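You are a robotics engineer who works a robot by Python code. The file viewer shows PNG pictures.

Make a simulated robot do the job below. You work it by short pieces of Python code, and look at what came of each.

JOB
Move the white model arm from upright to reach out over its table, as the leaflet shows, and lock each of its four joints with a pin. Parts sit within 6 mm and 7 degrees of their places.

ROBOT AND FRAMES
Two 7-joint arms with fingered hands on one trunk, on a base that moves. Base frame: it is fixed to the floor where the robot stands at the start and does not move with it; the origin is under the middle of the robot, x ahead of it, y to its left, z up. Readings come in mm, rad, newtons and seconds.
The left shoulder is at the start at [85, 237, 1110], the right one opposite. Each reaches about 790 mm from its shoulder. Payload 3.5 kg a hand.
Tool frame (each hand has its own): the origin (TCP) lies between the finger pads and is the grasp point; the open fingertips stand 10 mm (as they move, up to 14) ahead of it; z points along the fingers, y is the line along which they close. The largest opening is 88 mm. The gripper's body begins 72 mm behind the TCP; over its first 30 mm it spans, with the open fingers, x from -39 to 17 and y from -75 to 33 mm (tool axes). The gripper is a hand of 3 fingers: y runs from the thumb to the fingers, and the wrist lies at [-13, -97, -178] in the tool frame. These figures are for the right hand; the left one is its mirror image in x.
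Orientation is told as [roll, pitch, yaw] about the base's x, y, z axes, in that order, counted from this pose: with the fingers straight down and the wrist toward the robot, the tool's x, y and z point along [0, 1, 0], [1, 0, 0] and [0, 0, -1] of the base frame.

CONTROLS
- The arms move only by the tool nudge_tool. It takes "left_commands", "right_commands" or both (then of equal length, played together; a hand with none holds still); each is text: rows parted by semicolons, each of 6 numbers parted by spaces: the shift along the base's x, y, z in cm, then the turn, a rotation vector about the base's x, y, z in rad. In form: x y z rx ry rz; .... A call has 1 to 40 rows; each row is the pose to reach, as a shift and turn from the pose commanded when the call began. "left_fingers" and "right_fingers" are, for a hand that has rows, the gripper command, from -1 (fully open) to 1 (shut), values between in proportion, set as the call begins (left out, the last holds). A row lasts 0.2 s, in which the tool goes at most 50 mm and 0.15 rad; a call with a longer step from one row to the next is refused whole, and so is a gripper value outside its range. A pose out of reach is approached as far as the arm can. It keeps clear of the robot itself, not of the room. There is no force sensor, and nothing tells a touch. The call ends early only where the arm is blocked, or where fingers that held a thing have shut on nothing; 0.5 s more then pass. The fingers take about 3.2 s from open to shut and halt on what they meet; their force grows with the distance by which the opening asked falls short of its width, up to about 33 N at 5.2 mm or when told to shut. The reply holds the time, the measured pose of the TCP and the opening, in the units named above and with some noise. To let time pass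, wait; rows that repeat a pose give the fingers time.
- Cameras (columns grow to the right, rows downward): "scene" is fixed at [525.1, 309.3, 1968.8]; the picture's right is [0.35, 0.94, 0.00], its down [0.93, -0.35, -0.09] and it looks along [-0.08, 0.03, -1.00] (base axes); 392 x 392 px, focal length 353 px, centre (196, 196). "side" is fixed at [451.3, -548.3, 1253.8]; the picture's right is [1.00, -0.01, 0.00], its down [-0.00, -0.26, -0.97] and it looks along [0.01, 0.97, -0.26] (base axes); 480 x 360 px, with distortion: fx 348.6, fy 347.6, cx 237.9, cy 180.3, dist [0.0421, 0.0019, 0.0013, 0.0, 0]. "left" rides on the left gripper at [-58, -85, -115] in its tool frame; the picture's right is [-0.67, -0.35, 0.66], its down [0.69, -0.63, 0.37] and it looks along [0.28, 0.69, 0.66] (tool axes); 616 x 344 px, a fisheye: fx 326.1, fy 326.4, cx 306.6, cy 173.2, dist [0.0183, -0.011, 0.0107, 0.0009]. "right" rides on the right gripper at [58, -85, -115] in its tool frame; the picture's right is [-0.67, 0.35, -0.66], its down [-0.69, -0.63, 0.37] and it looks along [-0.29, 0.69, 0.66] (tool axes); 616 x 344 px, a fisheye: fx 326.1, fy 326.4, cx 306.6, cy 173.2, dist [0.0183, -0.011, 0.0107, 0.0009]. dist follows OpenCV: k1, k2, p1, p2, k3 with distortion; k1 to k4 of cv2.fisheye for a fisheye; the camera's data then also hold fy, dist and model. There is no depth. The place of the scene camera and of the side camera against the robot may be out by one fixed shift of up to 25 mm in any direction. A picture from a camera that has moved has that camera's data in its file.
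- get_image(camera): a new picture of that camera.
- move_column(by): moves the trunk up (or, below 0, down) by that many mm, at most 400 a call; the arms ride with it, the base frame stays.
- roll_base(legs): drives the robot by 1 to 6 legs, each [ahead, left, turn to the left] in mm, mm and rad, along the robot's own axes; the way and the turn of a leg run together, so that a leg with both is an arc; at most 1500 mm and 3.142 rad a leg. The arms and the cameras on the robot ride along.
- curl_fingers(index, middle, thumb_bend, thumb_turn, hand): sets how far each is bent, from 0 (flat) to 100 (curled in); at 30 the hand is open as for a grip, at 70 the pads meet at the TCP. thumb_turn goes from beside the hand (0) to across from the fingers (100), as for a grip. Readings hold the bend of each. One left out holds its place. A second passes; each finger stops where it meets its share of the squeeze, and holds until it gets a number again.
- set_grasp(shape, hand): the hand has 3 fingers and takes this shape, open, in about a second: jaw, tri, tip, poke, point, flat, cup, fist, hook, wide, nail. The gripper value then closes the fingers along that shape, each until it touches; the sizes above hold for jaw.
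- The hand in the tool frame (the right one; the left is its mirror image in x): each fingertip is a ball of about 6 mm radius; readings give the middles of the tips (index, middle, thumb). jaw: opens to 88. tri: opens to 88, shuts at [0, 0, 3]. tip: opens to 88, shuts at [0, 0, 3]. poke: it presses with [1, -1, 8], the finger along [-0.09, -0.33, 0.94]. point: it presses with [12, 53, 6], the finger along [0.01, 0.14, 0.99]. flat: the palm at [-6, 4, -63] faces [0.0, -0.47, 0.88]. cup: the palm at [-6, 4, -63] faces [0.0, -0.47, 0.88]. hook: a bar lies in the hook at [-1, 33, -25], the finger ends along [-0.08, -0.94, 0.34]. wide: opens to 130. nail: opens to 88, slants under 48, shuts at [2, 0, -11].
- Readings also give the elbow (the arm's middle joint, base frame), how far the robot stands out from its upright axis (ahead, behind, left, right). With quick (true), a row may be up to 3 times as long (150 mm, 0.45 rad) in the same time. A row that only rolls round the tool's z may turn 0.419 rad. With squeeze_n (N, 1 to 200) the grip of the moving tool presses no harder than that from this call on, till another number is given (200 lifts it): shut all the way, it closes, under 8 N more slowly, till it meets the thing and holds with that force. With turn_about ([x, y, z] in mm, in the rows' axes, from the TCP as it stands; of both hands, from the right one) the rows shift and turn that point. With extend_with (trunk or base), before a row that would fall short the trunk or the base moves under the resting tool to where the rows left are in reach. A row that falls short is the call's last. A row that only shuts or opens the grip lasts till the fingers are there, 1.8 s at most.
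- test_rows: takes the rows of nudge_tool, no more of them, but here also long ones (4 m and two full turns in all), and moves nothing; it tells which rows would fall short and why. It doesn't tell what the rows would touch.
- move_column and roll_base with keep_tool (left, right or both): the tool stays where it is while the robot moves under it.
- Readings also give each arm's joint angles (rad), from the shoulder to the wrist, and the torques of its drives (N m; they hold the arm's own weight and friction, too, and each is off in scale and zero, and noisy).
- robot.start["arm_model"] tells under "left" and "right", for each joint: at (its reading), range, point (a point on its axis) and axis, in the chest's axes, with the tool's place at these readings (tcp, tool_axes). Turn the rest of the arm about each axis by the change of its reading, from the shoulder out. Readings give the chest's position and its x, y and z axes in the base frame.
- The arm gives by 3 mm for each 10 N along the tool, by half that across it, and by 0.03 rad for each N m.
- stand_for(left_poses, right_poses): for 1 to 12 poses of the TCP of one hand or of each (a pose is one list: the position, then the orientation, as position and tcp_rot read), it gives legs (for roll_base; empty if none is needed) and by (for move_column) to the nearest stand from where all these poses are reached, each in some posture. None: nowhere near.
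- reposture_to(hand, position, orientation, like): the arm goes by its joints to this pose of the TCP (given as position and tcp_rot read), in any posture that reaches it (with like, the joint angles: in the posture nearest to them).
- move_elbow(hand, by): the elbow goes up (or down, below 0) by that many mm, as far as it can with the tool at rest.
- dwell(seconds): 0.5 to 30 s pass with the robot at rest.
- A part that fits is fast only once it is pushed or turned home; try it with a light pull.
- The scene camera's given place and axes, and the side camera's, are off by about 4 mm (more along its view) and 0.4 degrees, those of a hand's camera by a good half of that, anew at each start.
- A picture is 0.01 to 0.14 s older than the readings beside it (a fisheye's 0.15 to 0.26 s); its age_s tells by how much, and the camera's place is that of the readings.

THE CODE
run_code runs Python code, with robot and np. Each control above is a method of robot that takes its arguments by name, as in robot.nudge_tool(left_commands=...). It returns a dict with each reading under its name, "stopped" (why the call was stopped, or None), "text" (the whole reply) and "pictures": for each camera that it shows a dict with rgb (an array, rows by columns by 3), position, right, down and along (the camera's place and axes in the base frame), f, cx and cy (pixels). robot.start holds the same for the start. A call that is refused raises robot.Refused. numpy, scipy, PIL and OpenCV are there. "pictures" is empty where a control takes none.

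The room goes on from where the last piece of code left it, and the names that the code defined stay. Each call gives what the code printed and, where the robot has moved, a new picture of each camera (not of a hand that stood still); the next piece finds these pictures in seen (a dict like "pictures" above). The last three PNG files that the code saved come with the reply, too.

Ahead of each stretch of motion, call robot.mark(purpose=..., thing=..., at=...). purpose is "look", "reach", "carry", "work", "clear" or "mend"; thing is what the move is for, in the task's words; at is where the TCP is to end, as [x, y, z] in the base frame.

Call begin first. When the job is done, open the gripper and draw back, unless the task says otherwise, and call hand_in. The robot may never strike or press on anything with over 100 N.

Request:
begin()

```text
The code runs in /workdir/runs/start0.
t: 0.0
left_position: [427.0, 320.7, 1124.7]
left_tcp_rot: [-0.002, -0.001, 0.003]
left_opening: 87.6
left_shape: jaw
left_bend: [30.0, 30.0, 30.0, 97.0]
left_fingertips: [[-4.5, 49.8, 2.4], [9.4, 49.6, 2.8], [-1.0, -49.6, 1.3]]
left_joint angles: [1.065, 1.82, -0.257, 2.168, 2.199, -1.737, 1.358]
left_joint torques: [5.53, 7.06, 4.91, -2.88, -0.41, 0.11, 0.1]
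left_elbow: [136.0, 517.5, 1200.9]
right_position: [404.0, -41.4, 1122.3]
right_tcp_rot: [0.001, 0.002, 0.0]
right_opening: 87.8
right_shape: jaw
right_bend: [30.0, 30.0, 30.0, 97.0]
right_fingertips: [[4.7, 48.9, 2.3], [-8.9, 50.1, 3.1], [0.1, -50.4, 0.6]]
right_joint angles: [2.239, 0.974, -1.26, 2.161, -2.213, 1.97, -2.098]
right_joint torques: [9.01, 2.75, 3.87, -2.15, -0.31, -0.26, 0.06]
right_elbow: [314.1, -341.8, 1295.3]
trunk travel left (down, up): [-188.0, 266.0]
robot x, y, heading: [1.6, -2.4, -0.005]
stands out: [491.0, 230.0, 593.0, 397.0]
chest position: [29.9, 0.7, 1110.0]
chest axes: [[0.982, -0.0002, -0.1891], [0.0, 1.0, -0.0011], [0.1891, 0.001, 0.982]]
at 0 s; pictures: scene, right, left, side
```

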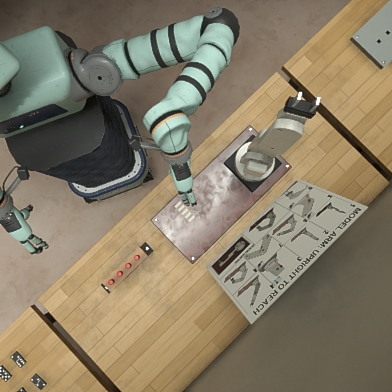

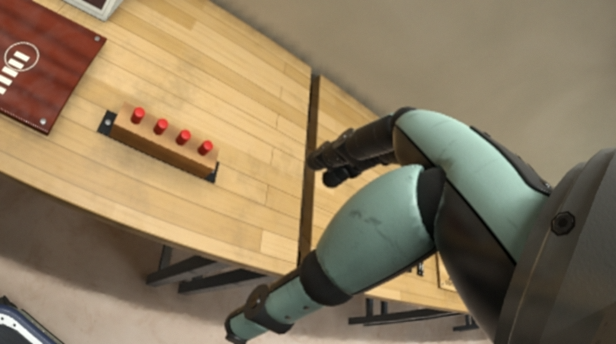

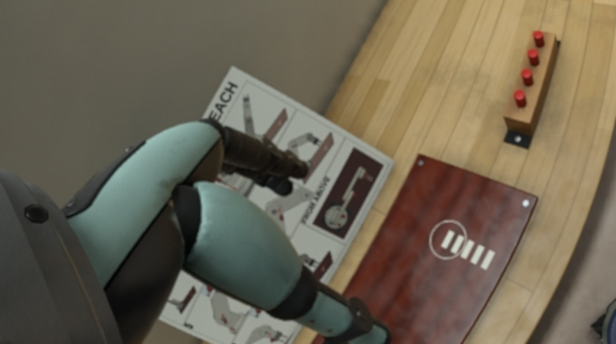

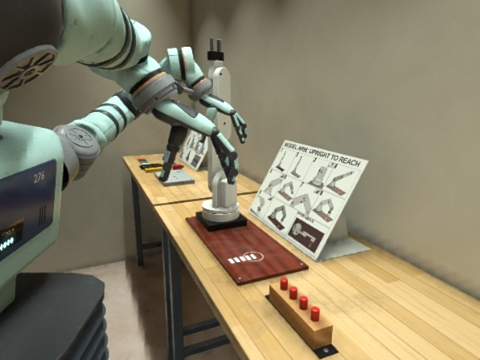

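```python
from PIL import Image
import cv2
print(robot.start.keys())
P=robot.start['pictures']
for k,v in P.items():
    print(k,{a:(b if a!='rgb' else b.shape) for a,b in v.items()})
print(robot.start['arm_model'])
def crop(pic,box,s,name,rot=0):
    im=Image.fromarray(pic['rgb'] if isinstance(pic,dict) else pic).crop(box)
    im=im.resize((im.width*s,im.height*s),Image.LANCZOS)
    if rot: im=im.rotate(rot,resample=Image.BICUBIC,expand=True)
    im.save(name)
crop(P['scene'],(195,165,380,335),6,'a.png',rot=129)
crop(P['side'],(240,130,380,270),7,'b.png')
crop(P['side'],(170,20,290,250),5,'c.png')
```

```text
dict_keys(['stopped', 'text', 't', 'left_position', 'left_tcp_rot', 'left_opening', 'left_shape', 'left_bend', 'left_fingertips', 'left_joint angles', 'left_joint torques', 'left_elbow', 'right_position', 'right_tcp_rot', 'right_opening', 'right_shape', 'right_bend', 'right_fingertips', 'right_joint angles', 'right_joint torques', 'right_elbow', 'trunk travel left (down, up)', 'robot x, y, heading', 'stands out', 'chest position', 'chest axes', 'pictures', 'arm_model'])
scene {'position': array([ 525.1,  309.3, 1968.8]), 'right': array([0.3526, 0.9358, 0.    ]), 'down': array([ 0.9321, -0.3512, -0.0889]), 'along': array([-0.0832,  0.0314, -0.996 ]), 'f': 352.6, 'cx': 196.0, 'cy': 196.0, 'age_s': 0.094, 'rgb': (392, 392, 3)}
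right {'position': array([ 317.4,   18.2, 1237.2]), 'right': array([ 0.3489, -0.6699,  0.6554]), 'down': array([-0.6309, -0.6851, -0.3642]), 'along': array([ 0.693 , -0.2864, -0.6616]), 'f': 326.1, 'cx': 306.6, 'cy': 173.2, 'fy': 326.4, 'dist': array([ 0.0183, -0.011 ,  0.0107,  0.0009]), 'model': 'fisheye', 'age_s': 0.239, 'rgb': (344, 616, 3)}
left {'position': array([ 342.2,  263.7, 1241.4]), 'right': array([-0.3491, -0.6709, -0.6543]), 'down': array([-0.6298,  0.685 , -0.3663]), 'along': array([ 0.6939,  0.2842, -0.6617]), 'f': 326.1, 'cx': 306.6, 'cy': 173.2, 'fy': 326.4, 'dist': array([ 0.0183, -0.011 ,  0.0107,  0.0009]), 'model': 'fisheye', 'age_s': 0.208, 'rgb': (344, 616, 3)}
side {'position': array([ 451.3, -548.3, 1253.8]), 'right': array([ 1.    , -0.0098,  0.    ]), 'down': array([-0.0025, -0.2551, -0.9669]), 'along': array([ 0.0095,  0.9669, -0.2551]), 'f': 348.6, 'cx': 237.9, 'cy': 180.3, 'fy': 347.6, 'dist': array([0.0421, 0.0019, 0.0013, 0.    , 0.    ]), 'model': 'radial', 'age_s': 0.067, 'rgb': (360, 480, 3)}
{'left': {'at': [1.06535, 1.81985, -0.25744, 2.16805, 2.19999, -1.73713, 1.35822], 'range': [[-1.15192, 2.96706], [-0.40143, 2.56563], [-2.56563, 2.56563], [0.03491, 2.51327], [-2.86234, 2.86234], [-2.86234, 2.86234], [-3.00197, 3.00197]], 'point': [[36.6, 171.8, 0.9], [54.0, 236.2, 10.9], [57.9, 323.0, 35.5], [87.0, 519.1, 112.9], [149.1, 471.7, 168.6], [255.0, 330.2, 249.5], [295.9, 330.3, 212.7]], 'axis': [[0.001, -0.955, -0.2965], [0.4818, -0.2593, 0.837], [-0.0435, -0.9611, -0.2727], [0.7237, 0.1579, -0.6718], [-0.545, 0.7279, -0.4161], [-0.9378, -0.1835, -0.2949], [-0.7435, -0.0012, 0.6688]], 'slides': [False, False, False, False, False, False, False], 'tcp': [384.1, 317.8, 93.5], 'tool_axes': [[-0.001, 1.0, 0.0006], [0.9815, 0.0009, 0.1913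], [0.1913, 0.0008, -0.9815]]}, 'right': {'at': [2.23856, 0.97337, -1.25995, 2.16107, -2.2129, 1.9703, -2.09719], 'range': [[-1.15192, 2.96706], [-0.40143, 2.56563], [-2.56563, 2.56563], [0.03491, 2.51327], [-2.86234, 2.86234], [-2.86234, 2.86234], [-3.00197, 3.00197]], 'point': [[36.7, -174.2, 0.6], [52.2, -232.1, 31.4], [107.5, -273.0, 89.9], [244.5, -342.8, 237.0], [253.4, -248.7, 252.9], [231.7, -55.8, 241.3], [272.5, -55.8, 204.5]], 'axis': [[-0.0007, -0.9556, 0.2945], [0.6215, -0.2311, -0.7486], [0.612, -0.4533, 0.6481], [-0.7413, -0.0432, 0.6698], [-0.1117, 0.992, -0.0597], [-0.1304, 0.436, -0.8905], [0.7426, 0.0015, -0.6697]], 'slides': [False, False, False, False, False, False, False], 'tcp': [360.6, -42.8, 85.1], 'tool_axes': [[-0.0009, 1.0, 0.0012], [0.9818, 0.0006, 0.19], [0.19, 0.0014, -0.9818]]}}
at 0 s; pictures: a.png, b.png, c.png
```

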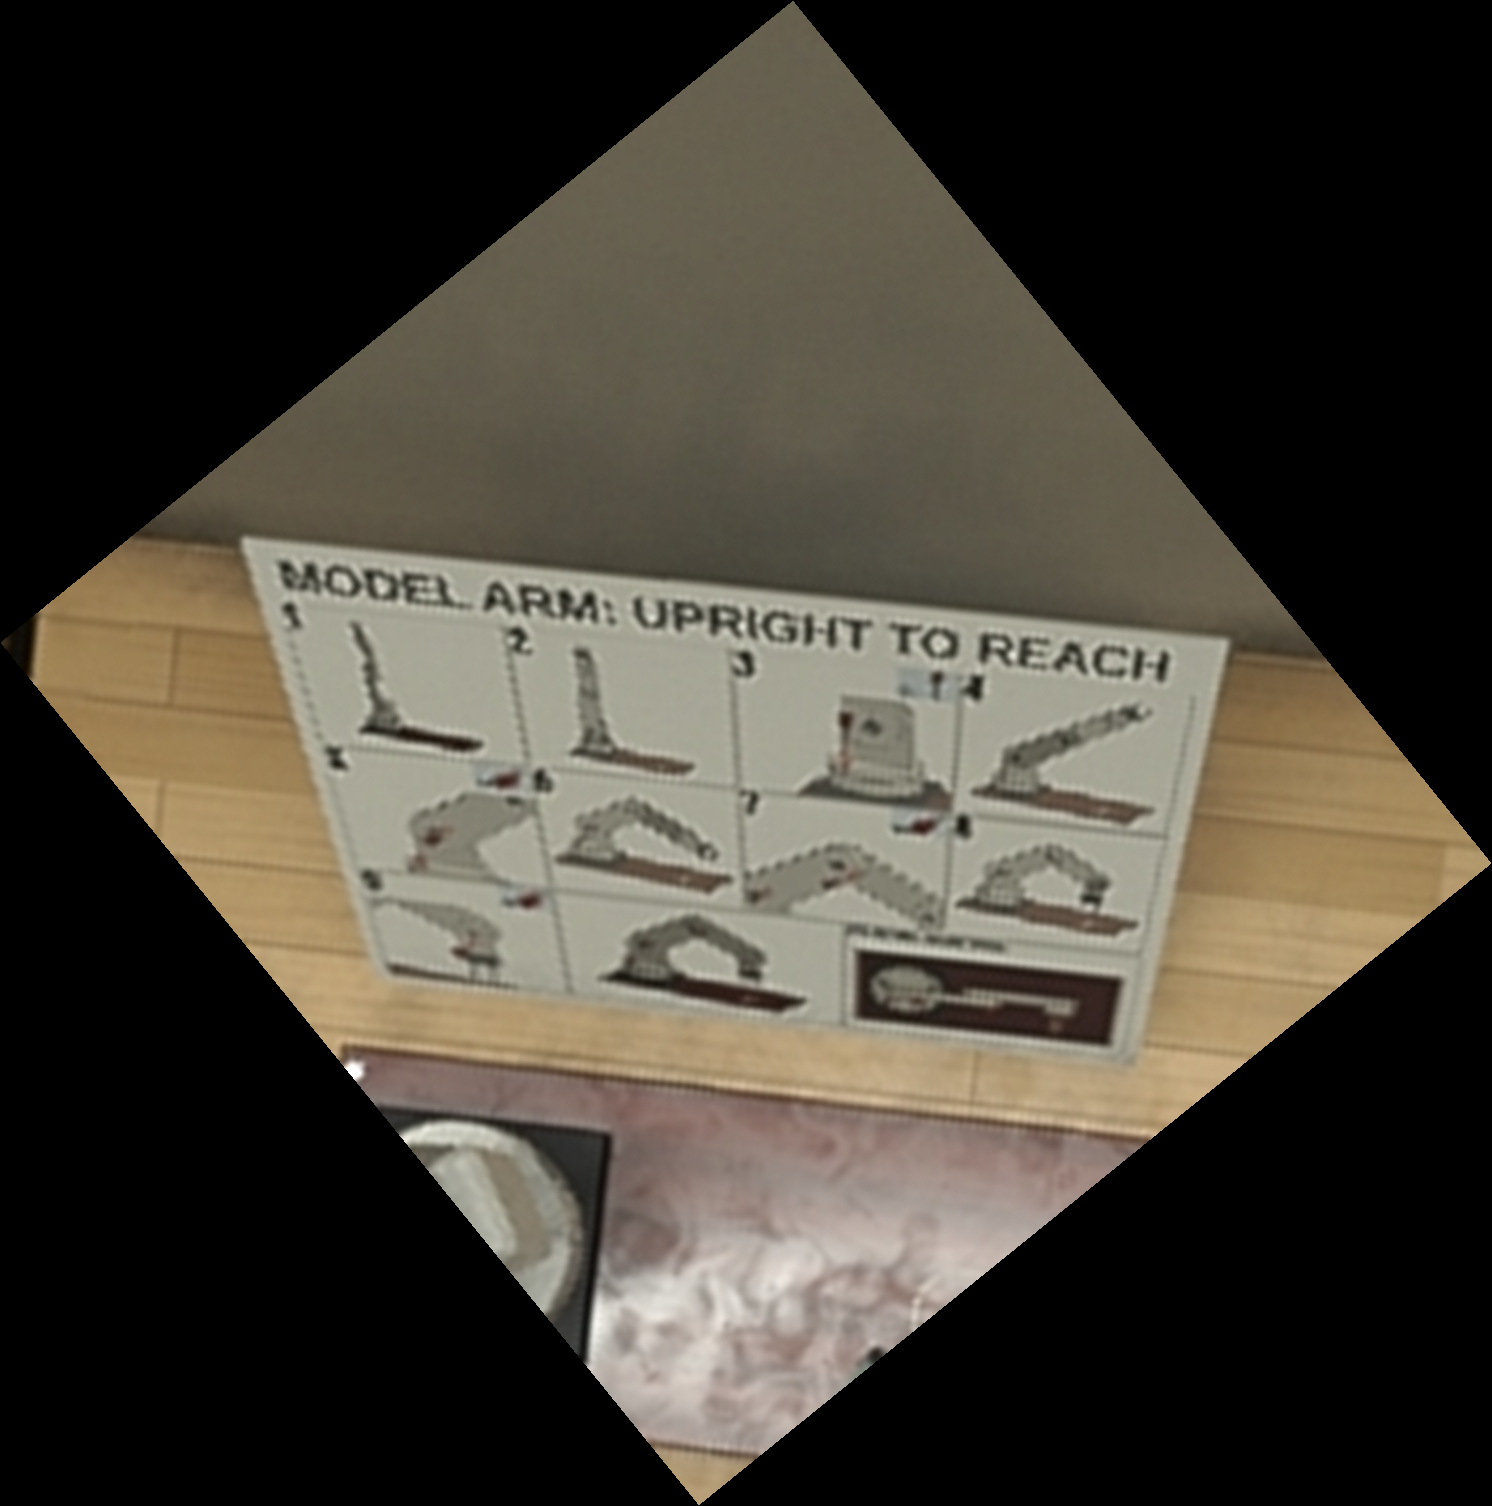

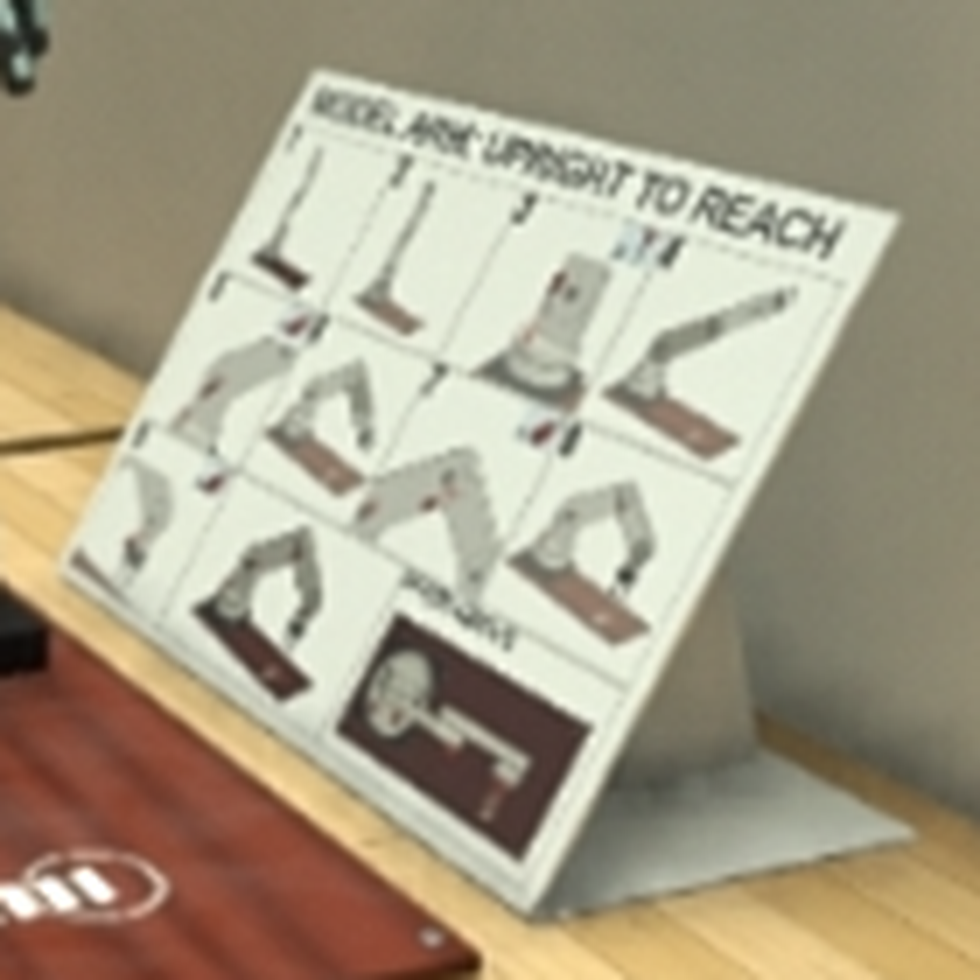

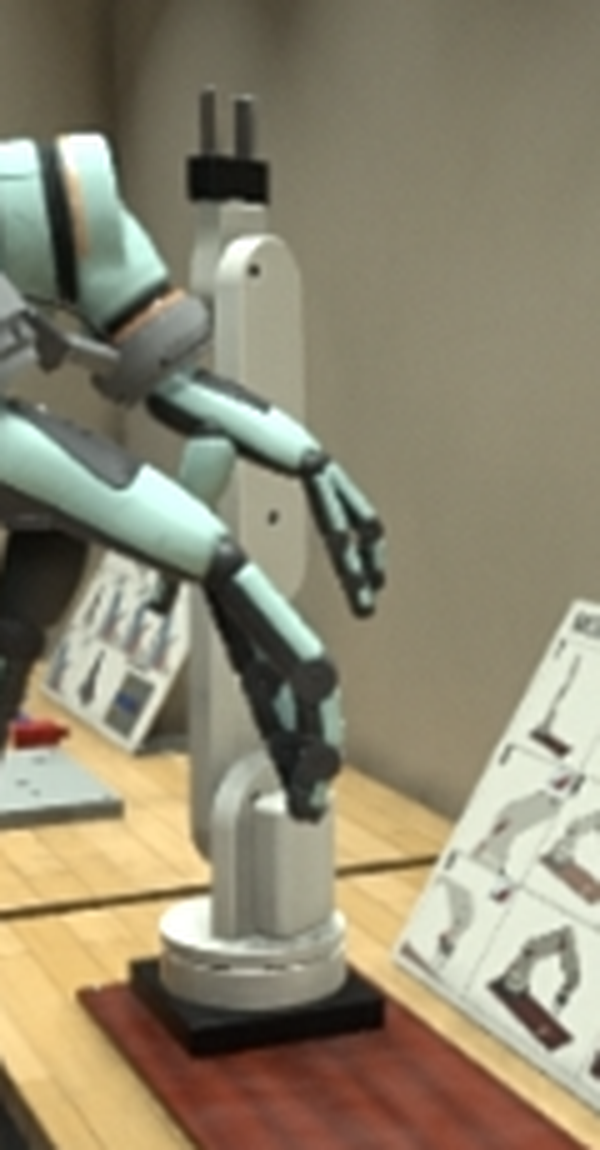

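```python
from scipy.spatial.transform import Rotation as Rot
from scipy.optimize import least_squares
def camR(c):
    R=np.array([c['right'],c['down'],c['along']],float)
    u,s,vt=np.linalg.svd(R); return u@vt
def proj(c,X):
    X=np.atleast_2d(np.asarray(X,float)); p=(X-c['position'])@camR(c).T
    fx=c['f']; fy=c.get('fy',fx); m=c.get('model')
    if m=='fisheye':
        r=np.hypot(p[:,0],p[:,1]); th=np.arctan2(r,p[:,2]); k=c['dist']
        td=th*(1+k[0]*th**2+k[1]*th**4+k[2]*th**6+k[3]*th**8)
        x=p[:,0]/np.maximum(r,1e-9)*td; y=p[:,1]/np.maximum(r,1e-9)*td
    else:
        x=p[:,0]/p[:,2]; y=p[:,1]/p[:,2]
        if m=='radial':
            k1,k2,p1,p2,k3=c['dist']; r2=x*x+y*y; f=1+k1*r2+k2*r2**2+k3*r2**3
            x,y=x*f+2*p1*x*y+p2*(r2+2*x*x), y*f+p1*(r2+2*y*y)+2*p2*x*y
    return np.stack([fx*x+c['cx'],fy*y+c['cy']],1)
def ray(c,uv):
    fx=c['f']; fy=c.get('fy',fx); m=c.get('model')
    x=(uv[0]-c['cx'])/fx; y=(uv[1]-c['cy'])/fy
    if m=='fisheye':
        td=np.hypot(x,y); th=td; k=c['dist']
        for i in range(20): th=td/(1+k[0]*th**2+k[1]*th**4+k[2]*th**6+k[3]*th**8)
        d=np.array([np.sin(th)*x/max(td,1e-9),np.sin(th)*y/max(td,1e-9),np.cos(th)])
    else:
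        if m=='radial':
            k1,k2,p1,p2,k3=c['dist']; x0,y0=x,y
            for i in range(20):
                r2=x*x+y*y; f=1+k1*r2+k2*r2**2+k3*r2**3
                x,y=(x0-2*p1*x*y-p2*(r2+2*x*x))/f,(y0-p1*(r2+2*y*y)-2*p2*x*y)/f
        d=np.array([x,y,1.])
    d=camR(c).T@d; return d/np.linalg.norm(d)
def hit(c,uv,z=None,n=None,p0=None):
    d=ray(c,uv); o=np.array(c['position'],float)
    if z is not None: n=np.array([0,0,1.]); p0=np.array([0,0,z])
    return o+d*((np.array(p0)-o)@n)/(d@n)
def tri(*obs):
    A=np.zeros((3,3)); b=np.zeros(3)
    for c,uv in obs:
        d=ray(c,uv); M=np.eye(3)-np.outer(d,d); A+=M; b+=M@c['position']
    X=np.linalg.solve(A,b)
    return X.round(1),[ (proj(c,X)[0]-uv).round(1) for c,uv in obs]
def avg(cam,n=8):
    ims=[];pos=[];R=[]
    for i in range(n):
        r=robot.get_image(camera=cam); p=r['pictures'][cam]; ims.append(p['rgb'].astype(float)); pos.append(p['position']); R.append([p['right'],p['down'],p['along']])
    p=dict(p); p['rgb']=np.mean(ims,0).round().astype(np.uint8); p['position']=np.mean(pos,0); p['right'],p['down'],p['along']=np.mean(R,0)
    return p
S0={c:avg(c,8) for c in ['scene','side','left','right']}
print(robot.get_image(camera='side')['text'])
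crop(S0['left'],(140,40,560,344),3,'a.png')
crop(S0['scene'],(200,70,340,210),8,'b.png')
crop(S0['right'],(0,0,260,200),5,'c.png')
```

```text
taken
at 0 s; pictures: a.png, b.png, c.png
```

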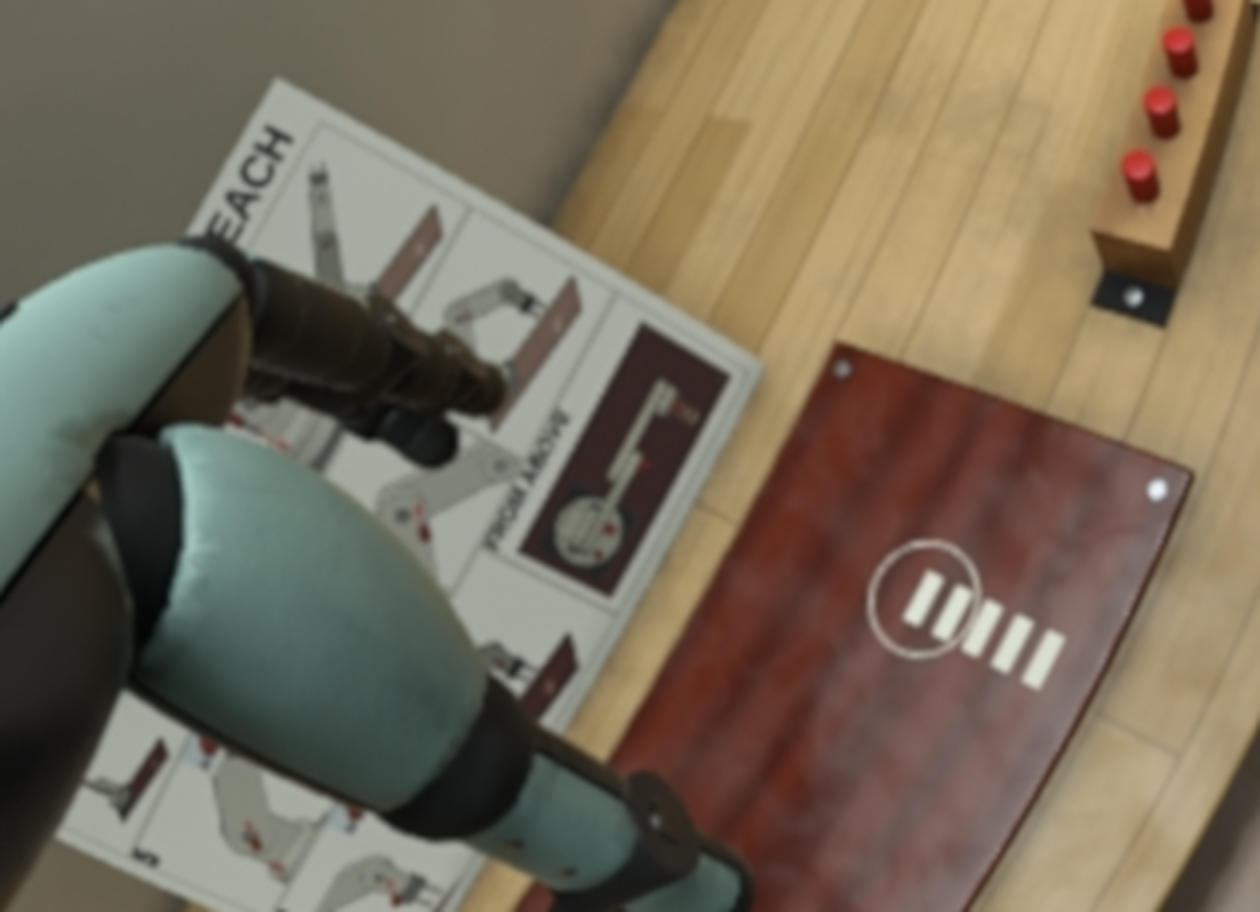

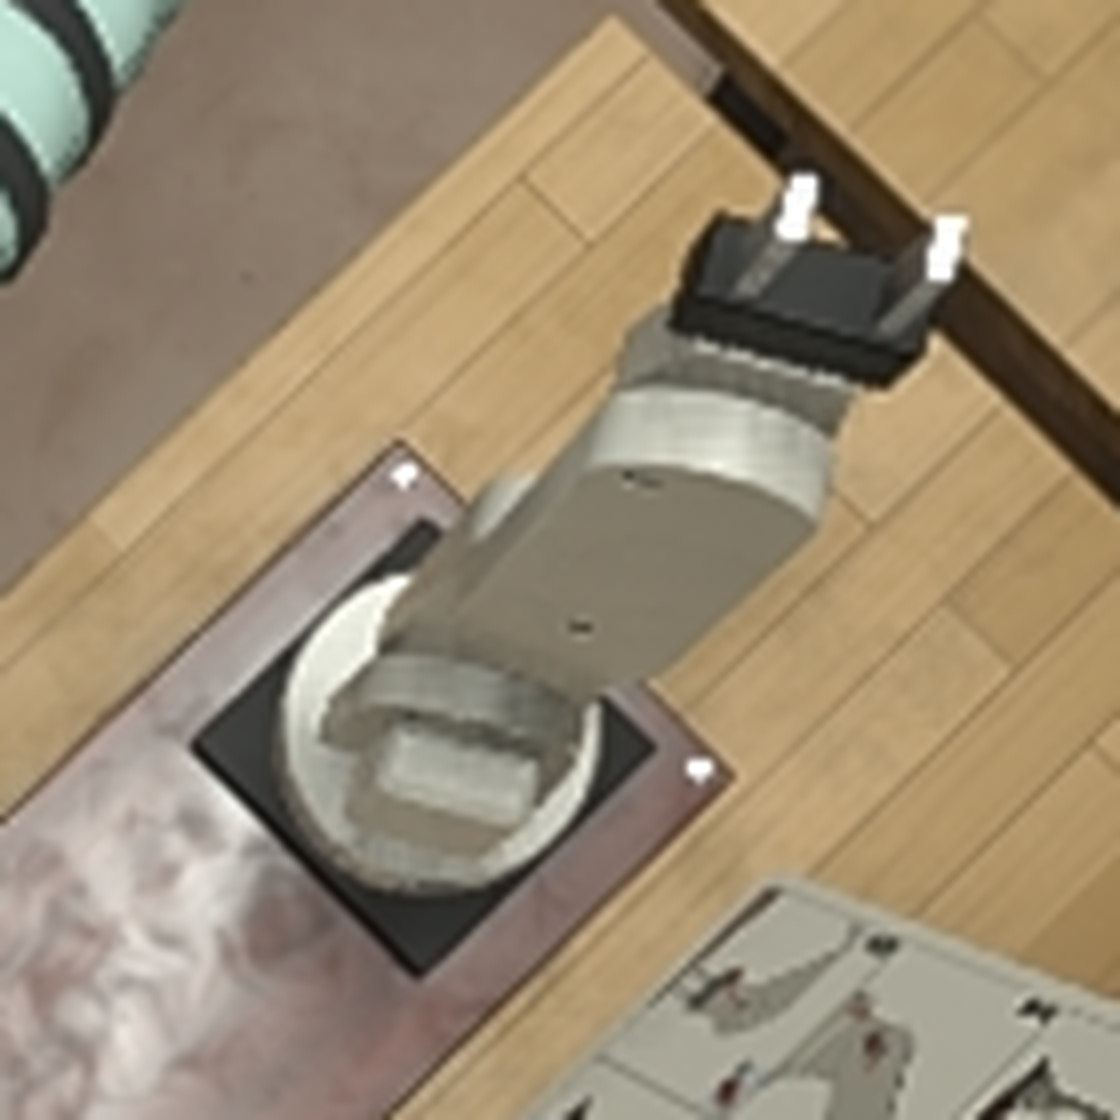

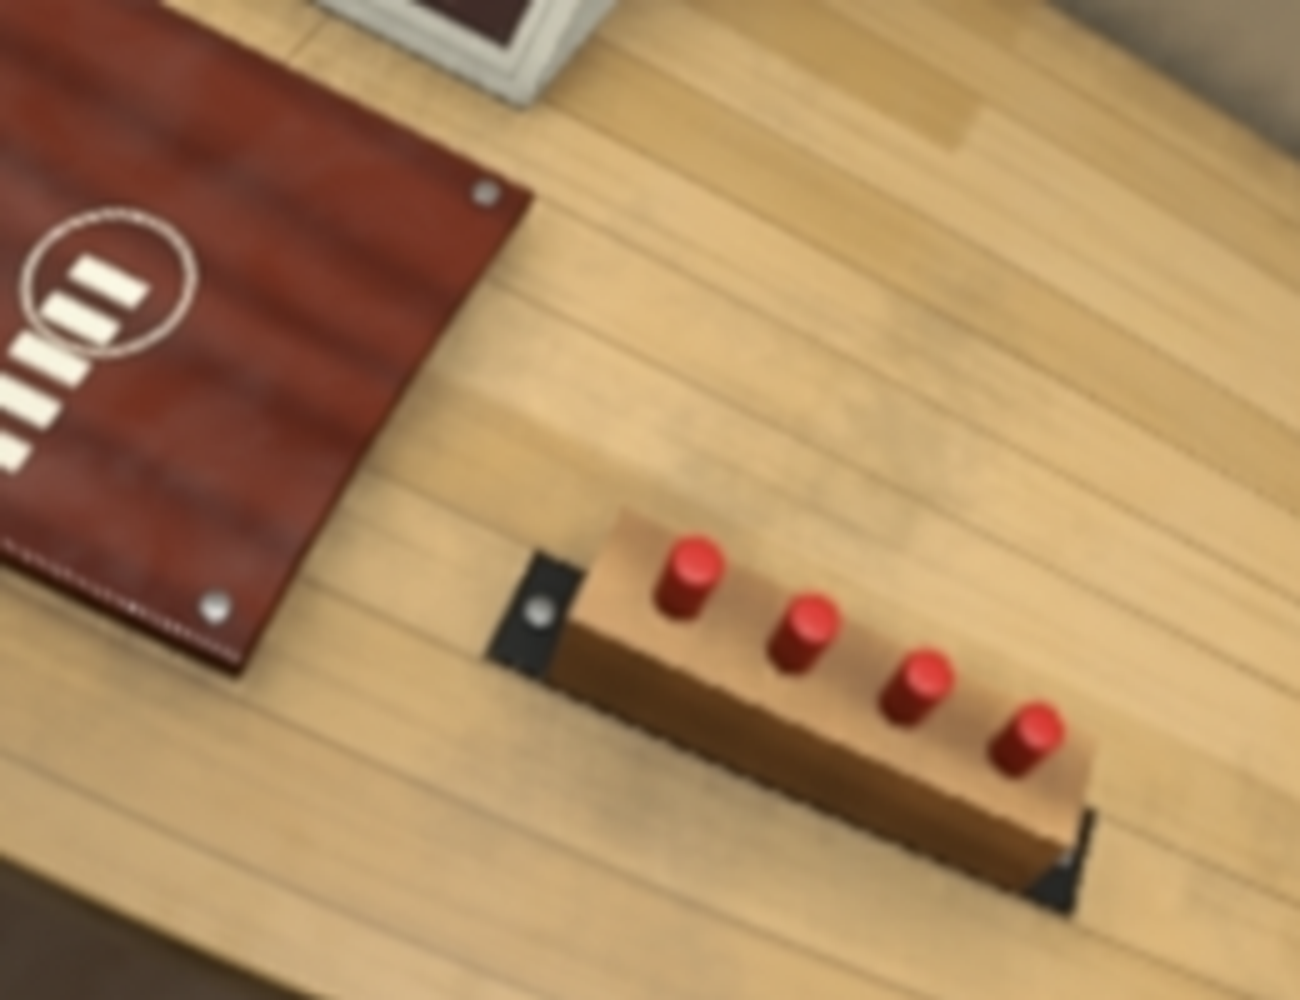

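```python
from PIL import ImageDraw
def gcrop(pic,box,s,name,step=10,pts=None,lines=None,gain=1.0,gamma=1.0):
    a=pic['rgb'] if isinstance(pic,dict) else pic
    a=(np.clip((a/255.)**gamma*gain,0,1)*255).astype(np.uint8)
    im=Image.fromarray(a).crop(box); im=im.resize((im.width*s,im.height*s),Image.BICUBIC)
    d=ImageDraw.Draw(im)
    f=lambda u,v:((u+0.5-box[0])*s,(v+0.5-box[1])*s)
    for u in range(-(-box[0]//step)*step,box[2],step):
        x=f(u,0)[0]; d.line([(x,0),(x,8)],fill=(0,255,255)); d.text((x+2,8),str(u),fill=(0,255,255))
        for v in range(-(-box[1]//step)*step,box[3],step):
            y=f(0,v)[1]; d.rectangle([x-1,y-1,x,y],fill=(0,255,255))
    for v in range(-(-box[1]//step)*step,box[3],step):
        y=f(0,v)[1]; d.line([(0,y),(8,y)],fill=(0,255,255)); d.text((10,y-5),str(v),fill=(0,255,255))
    if pts is not None:
        for u,v in proj(pic,pts):
            x,y=f(u,v); d.line([(x-5,y),(x+5,y)],fill=(0,255,0)); d.line([(x,y-5),(x,y+5)],fill=(0,255,0))
    if lines is not None:
        for L in lines:
            d.line([f(*q) for q in proj(pic,L)],fill=(255,0,255))
    im.save(name)
gcrop(S0['side'],(185,190,345,360),7,'a.png')
gcrop(S0['scene'],(90,190,230,300),8,'b.png')
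gcrop(S0['left'],(400,20,580,290),5,'c.png')
```

```text
at 0 s; pictures: a.png, b.png, c.png
```

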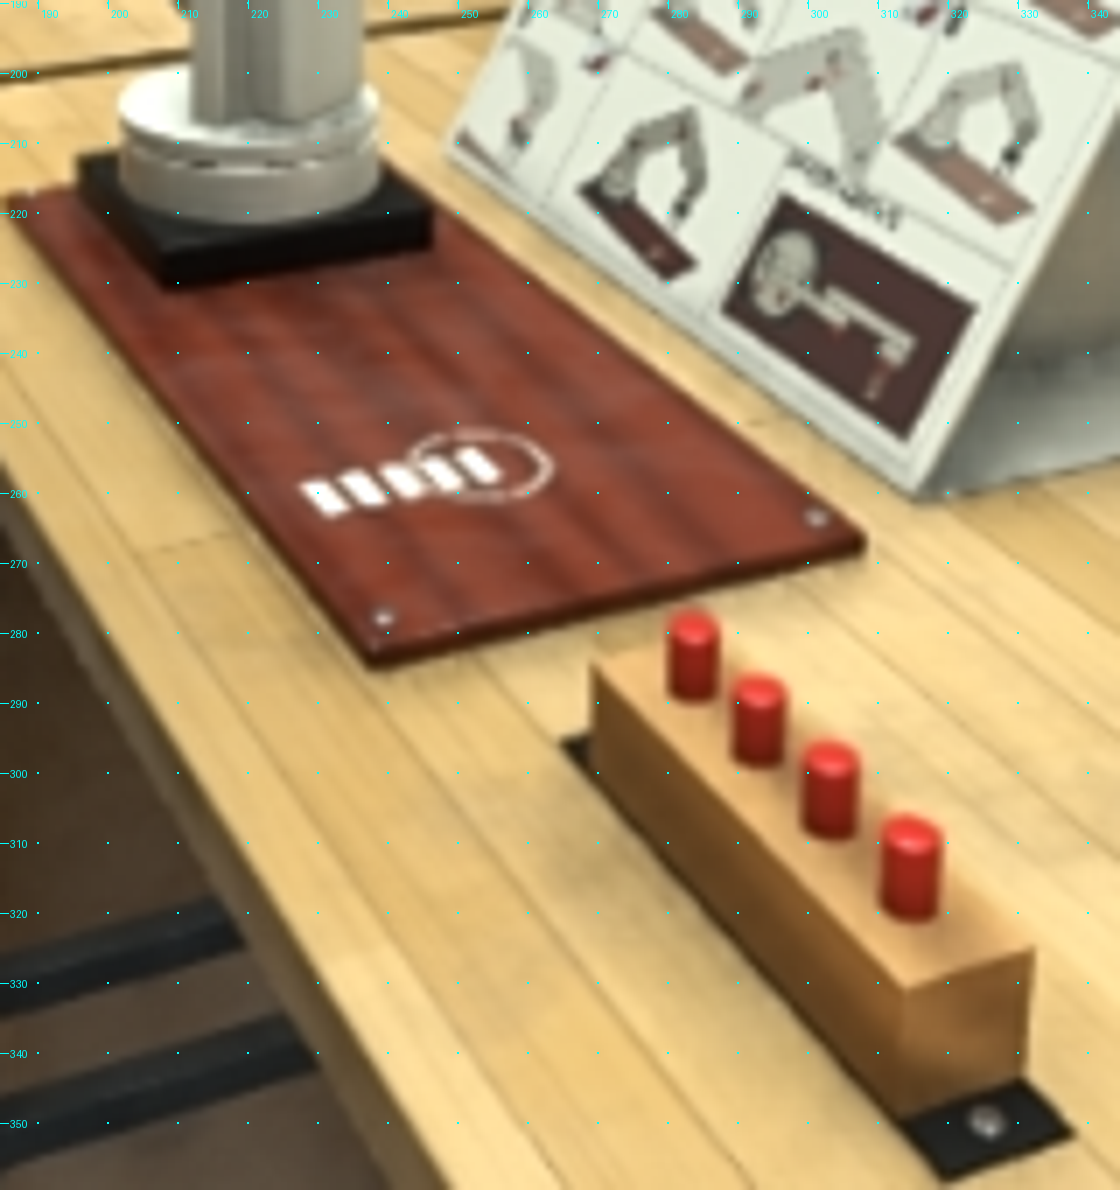

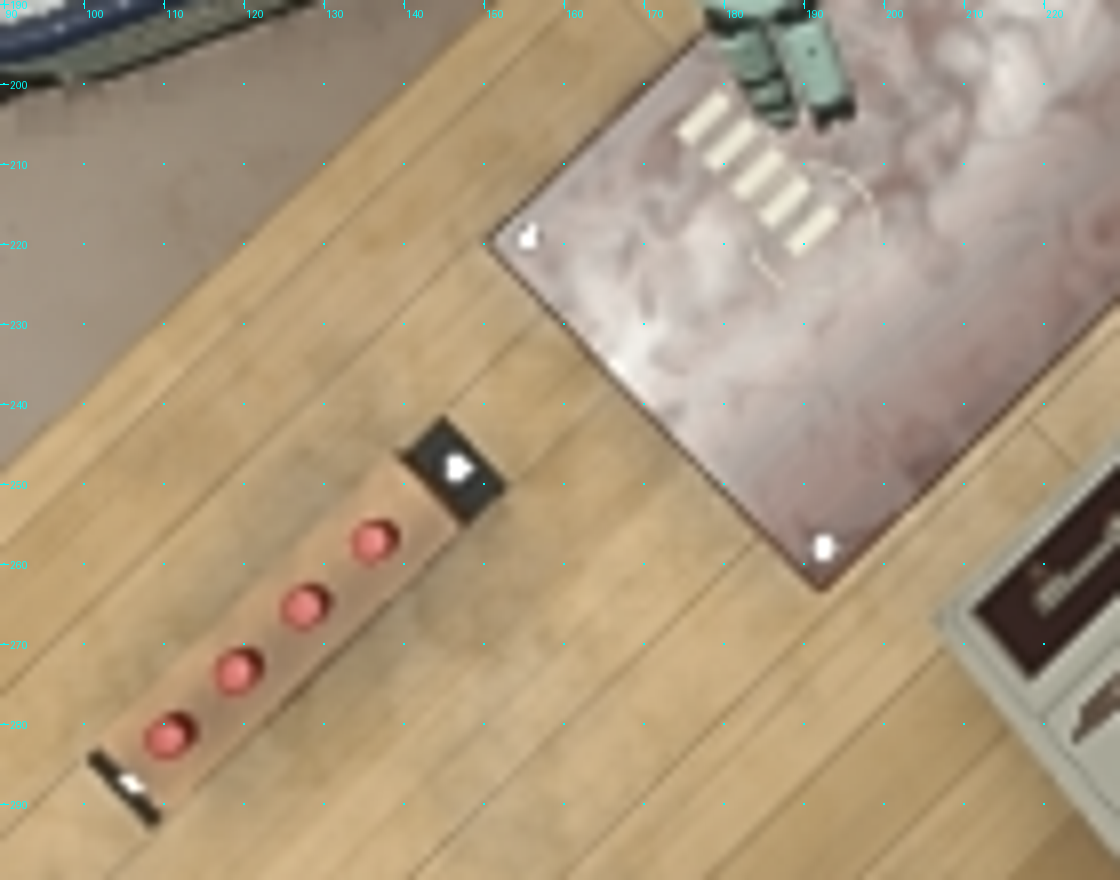

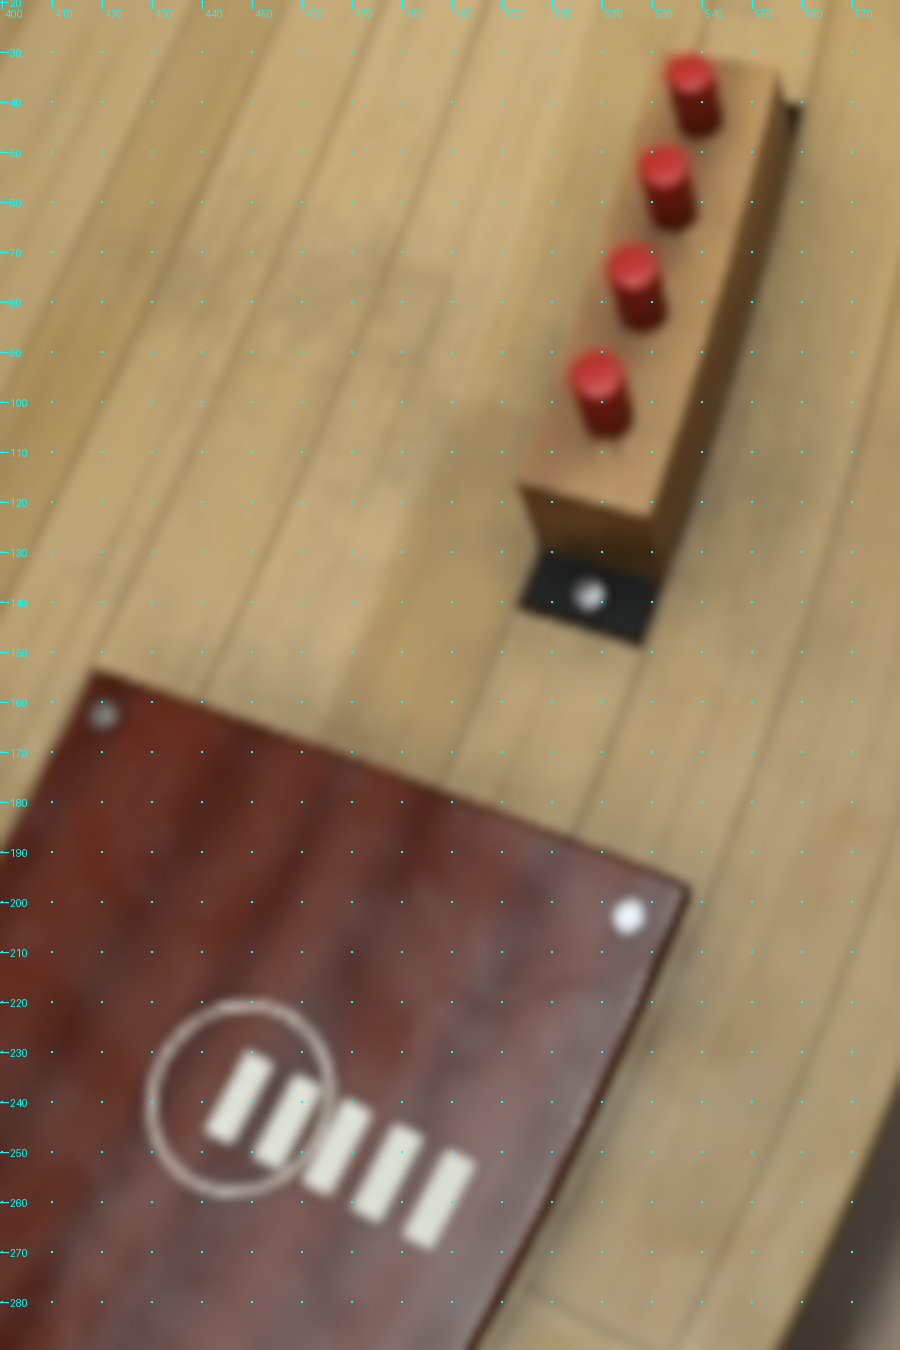

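```python
obs0={
'right':{'A':(42.5,120.9),'B':(96.5,37.9),'ring':(21.3,55.7),'H1':(107.5,121.5),'p1':(138.9,111.5),'p2':(162.1,122.9),'p3':(185.1,133.9),'p4':(207.3,144.3)},
'left':{'A':(525.1,202.7),'B':(420.3,162.5),'ring':(447.3,238.9),'H1':(517.5,138.5),'p1':(519.1,94.1),'p2':(525.9,72.7),'p3':(531.9,52.9),'p4':(537.5,34.3),'bar':(487.3,259.3)},
'side':{'A':(239.2,277.6),'B':(301.2,263.2),'ring':(252.8,255.8),'bar':(230.8,260.6),'p1':(283.5,278.8),'p2':(292.9,288.1),'p3':(303.1,297.8),'p4':(314.6,308.6),'C':(188.9,216.9)},
'scene':{'A':(155.4,219.1),'B':(192.4,257.9),'ring':(191.1,218.3),'bar':(177.5,204.1),'H1':(146.6,247.9),'p1':(136,257.1),'p2':(127.4,265.4),'p3':(119,273.5),'p4':(110.4,281.6),'C':(250,128.6)}}
names=sorted({k for o in obs0.values() for k in o})
for n in names:
    o=[(S0[c],obs0[c][n]) for c in ['left','right'] if n in obs0[c]]
    o2=[(S0[c],obs0[c][n]) for c in ['scene','side'] if n in obs0[c]]
    print(n, tri(*o) if len(o)>1 else None, tri(*o2) if len(o2)>1 else None)
def adj(c,dp,dr):
    c=dict(c); R=Rot.from_rotvec(dr).as_matrix(); M=camR(c)@R.T
    c['position']=np.array(c['position'])+dp; c['right'],c['down'],c['along']=M; return c
cams=['left','right','scene','side']
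X0=np.array([tri(*[(S0[c],obs0[c][n]) for c in cams if n in obs0[c]])[0] for n in names])
def res(p):
    cp=p[:24].reshape(4,6); sh=p[24:27]; X=dict(zip(names,p[27:].reshape(-1,3))); r=[]
    for i,c in enumerate(cams):
        fx=c in('scene','side')
        cc=adj(S0[c],cp[i,:3]+(sh if fx else 0),cp[i,3:])
        for n,uv in obs0[c].items(): r+=list((proj(cc,X[n])[0]-uv)/0.3)
        r+=list(cp[i,:3]/(4 if fx else 2))+list(cp[i,3:]/(0.006 if fx else 0.004))
    r+=list(sh/14)
    for a,b in [('A','B'),('A','C'),('ring','bar'),('p1','p2'),('p1','p3'),('p1','p4')]: r.append((X[a][2]-X[b][2])/0.3)
    return np.array(r)
sol=least_squares(res,np.r_[np.zeros(27),X0.ravel()],x_scale='jac')
p=sol.x; np.set_printoptions(suppress=True,precision=4,linewidth=160)
print(sol.cost,p[:24].reshape(4,6),p[24:27]); LM=dict(zip(names,p[27:].reshape(-1,3)))
for k in LM: print(k,LM[k].round(1))
CAL={c:(p[:24].reshape(4,6)[i,:3]+(p[24:27] if i>1 else 0),p[:24].reshape(4,6)[i,3:]) for i,c in enumerate(cams)}
C0={c:adj(S0[c],*CAL[c]) for c in cams}
gcrop(C0['side'],(190,30,260,130),11,'a.png')
gcrop(C0['side'],(185,130,255,240),11,'b.png')
gcrop(C0['scene'],(215,85,330,200),10,'c.png')
```

```text
A (array([468.2, 203.1, 813.7]), [array([-0.9, -1.3]), array([-1.2,  0.9])]) (array([457.4, 195. , 818.8]), [array([0.4, 1.3]), array([-1.8, -0.1])])
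B (array([627.8, 271.9, 814.6]), [array([-0.7, -1. ]), array([-0.9,  0.7])]) (array([616.9, 263.3, 819. ]), [array([0.3, 1.4]), array([-1.8, -0. ])])
C None (array([287.4, 592.5, 822.4]), [array([0.6, 1.4]), array([-1.5, -0.2])])
H1 (array([544.3, 143.7, 807.1]), [array([-1. , -1.3]), array([-1.2,  1. ])]) None
bar None (array([436.8, 279.5, 818.8]), [array([0.4, 1.2]), array([-1.6, -0.1])])
p1 (array([557.9, 110.5, 866. ]), [array([-0.8, -1. ]), array([-1. ,  0.8])]) (array([548.8, 103.6, 869. ]), [array([0.3, 1.2]), array([-1.9, -0.1])])
p2 (array([572.4,  77.9, 865.4]), [array([-0.7, -0.9]), array([-0.9,  0.7])]) (array([563.1,  70. , 868.2]), [array([0.2, 1.2]), array([-1.9, -0. ])])
p3 (array([586.9,  45.1, 864.8]), [array([-0.8, -0.9]), array([-0.9,  0.8])]) (array([577.1,  37.5, 867.9]), [array([0.2, 1.2]), array([-1.9, -0. ])])
p4 (array([600.2,  12.6, 865.9]), [array([-0.9, -1. ]), array([-1. ,  0.9])]) (array([591.1,   4.4, 867.8]), [array([0.2, 1.3]), array([-2.2, -0. ])])
ring (array([506.1, 313. , 813.3]), [array([-0.8, -1.3]), array([-1.2,  0.8])]) (array([495.6, 304.6, 819.3]), [array([0.3, 1.2]), array([-1.5, -0.1])])
7.121734506792827 [[ 0.9404 -0.0629 -0.5783 -0.0011 -0.0014  0.0008]
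 [-1.1013 -0.1019  0.6063 -0.0012  0.0036  0.0009]
 [ 1.236  -0.2525  0.5091  0.     -0.0046 -0.0029]
 [-0.5922  0.9117 -0.6214 -0.0039 -0.0009  0.0025]] [ 7.8869  8.0775 -1.3759]
A [467.5 202.8 813.5]
B [627.4 271.8 813.6]
C [296.4 602.7 813.6]
H1 [544.2 143.4 806. ]
bar [446.4 287.3 813. ]
p1 [558.5 110.5 864.1]
p2 [572.7  77.6 864.1]
p3 [586.9  44.9 864.1]
p4 [601.1  12.  864.1]
ring [505.4 312.7 813. ]
at 0 s; pictures: a.png, b.png, c.png
```

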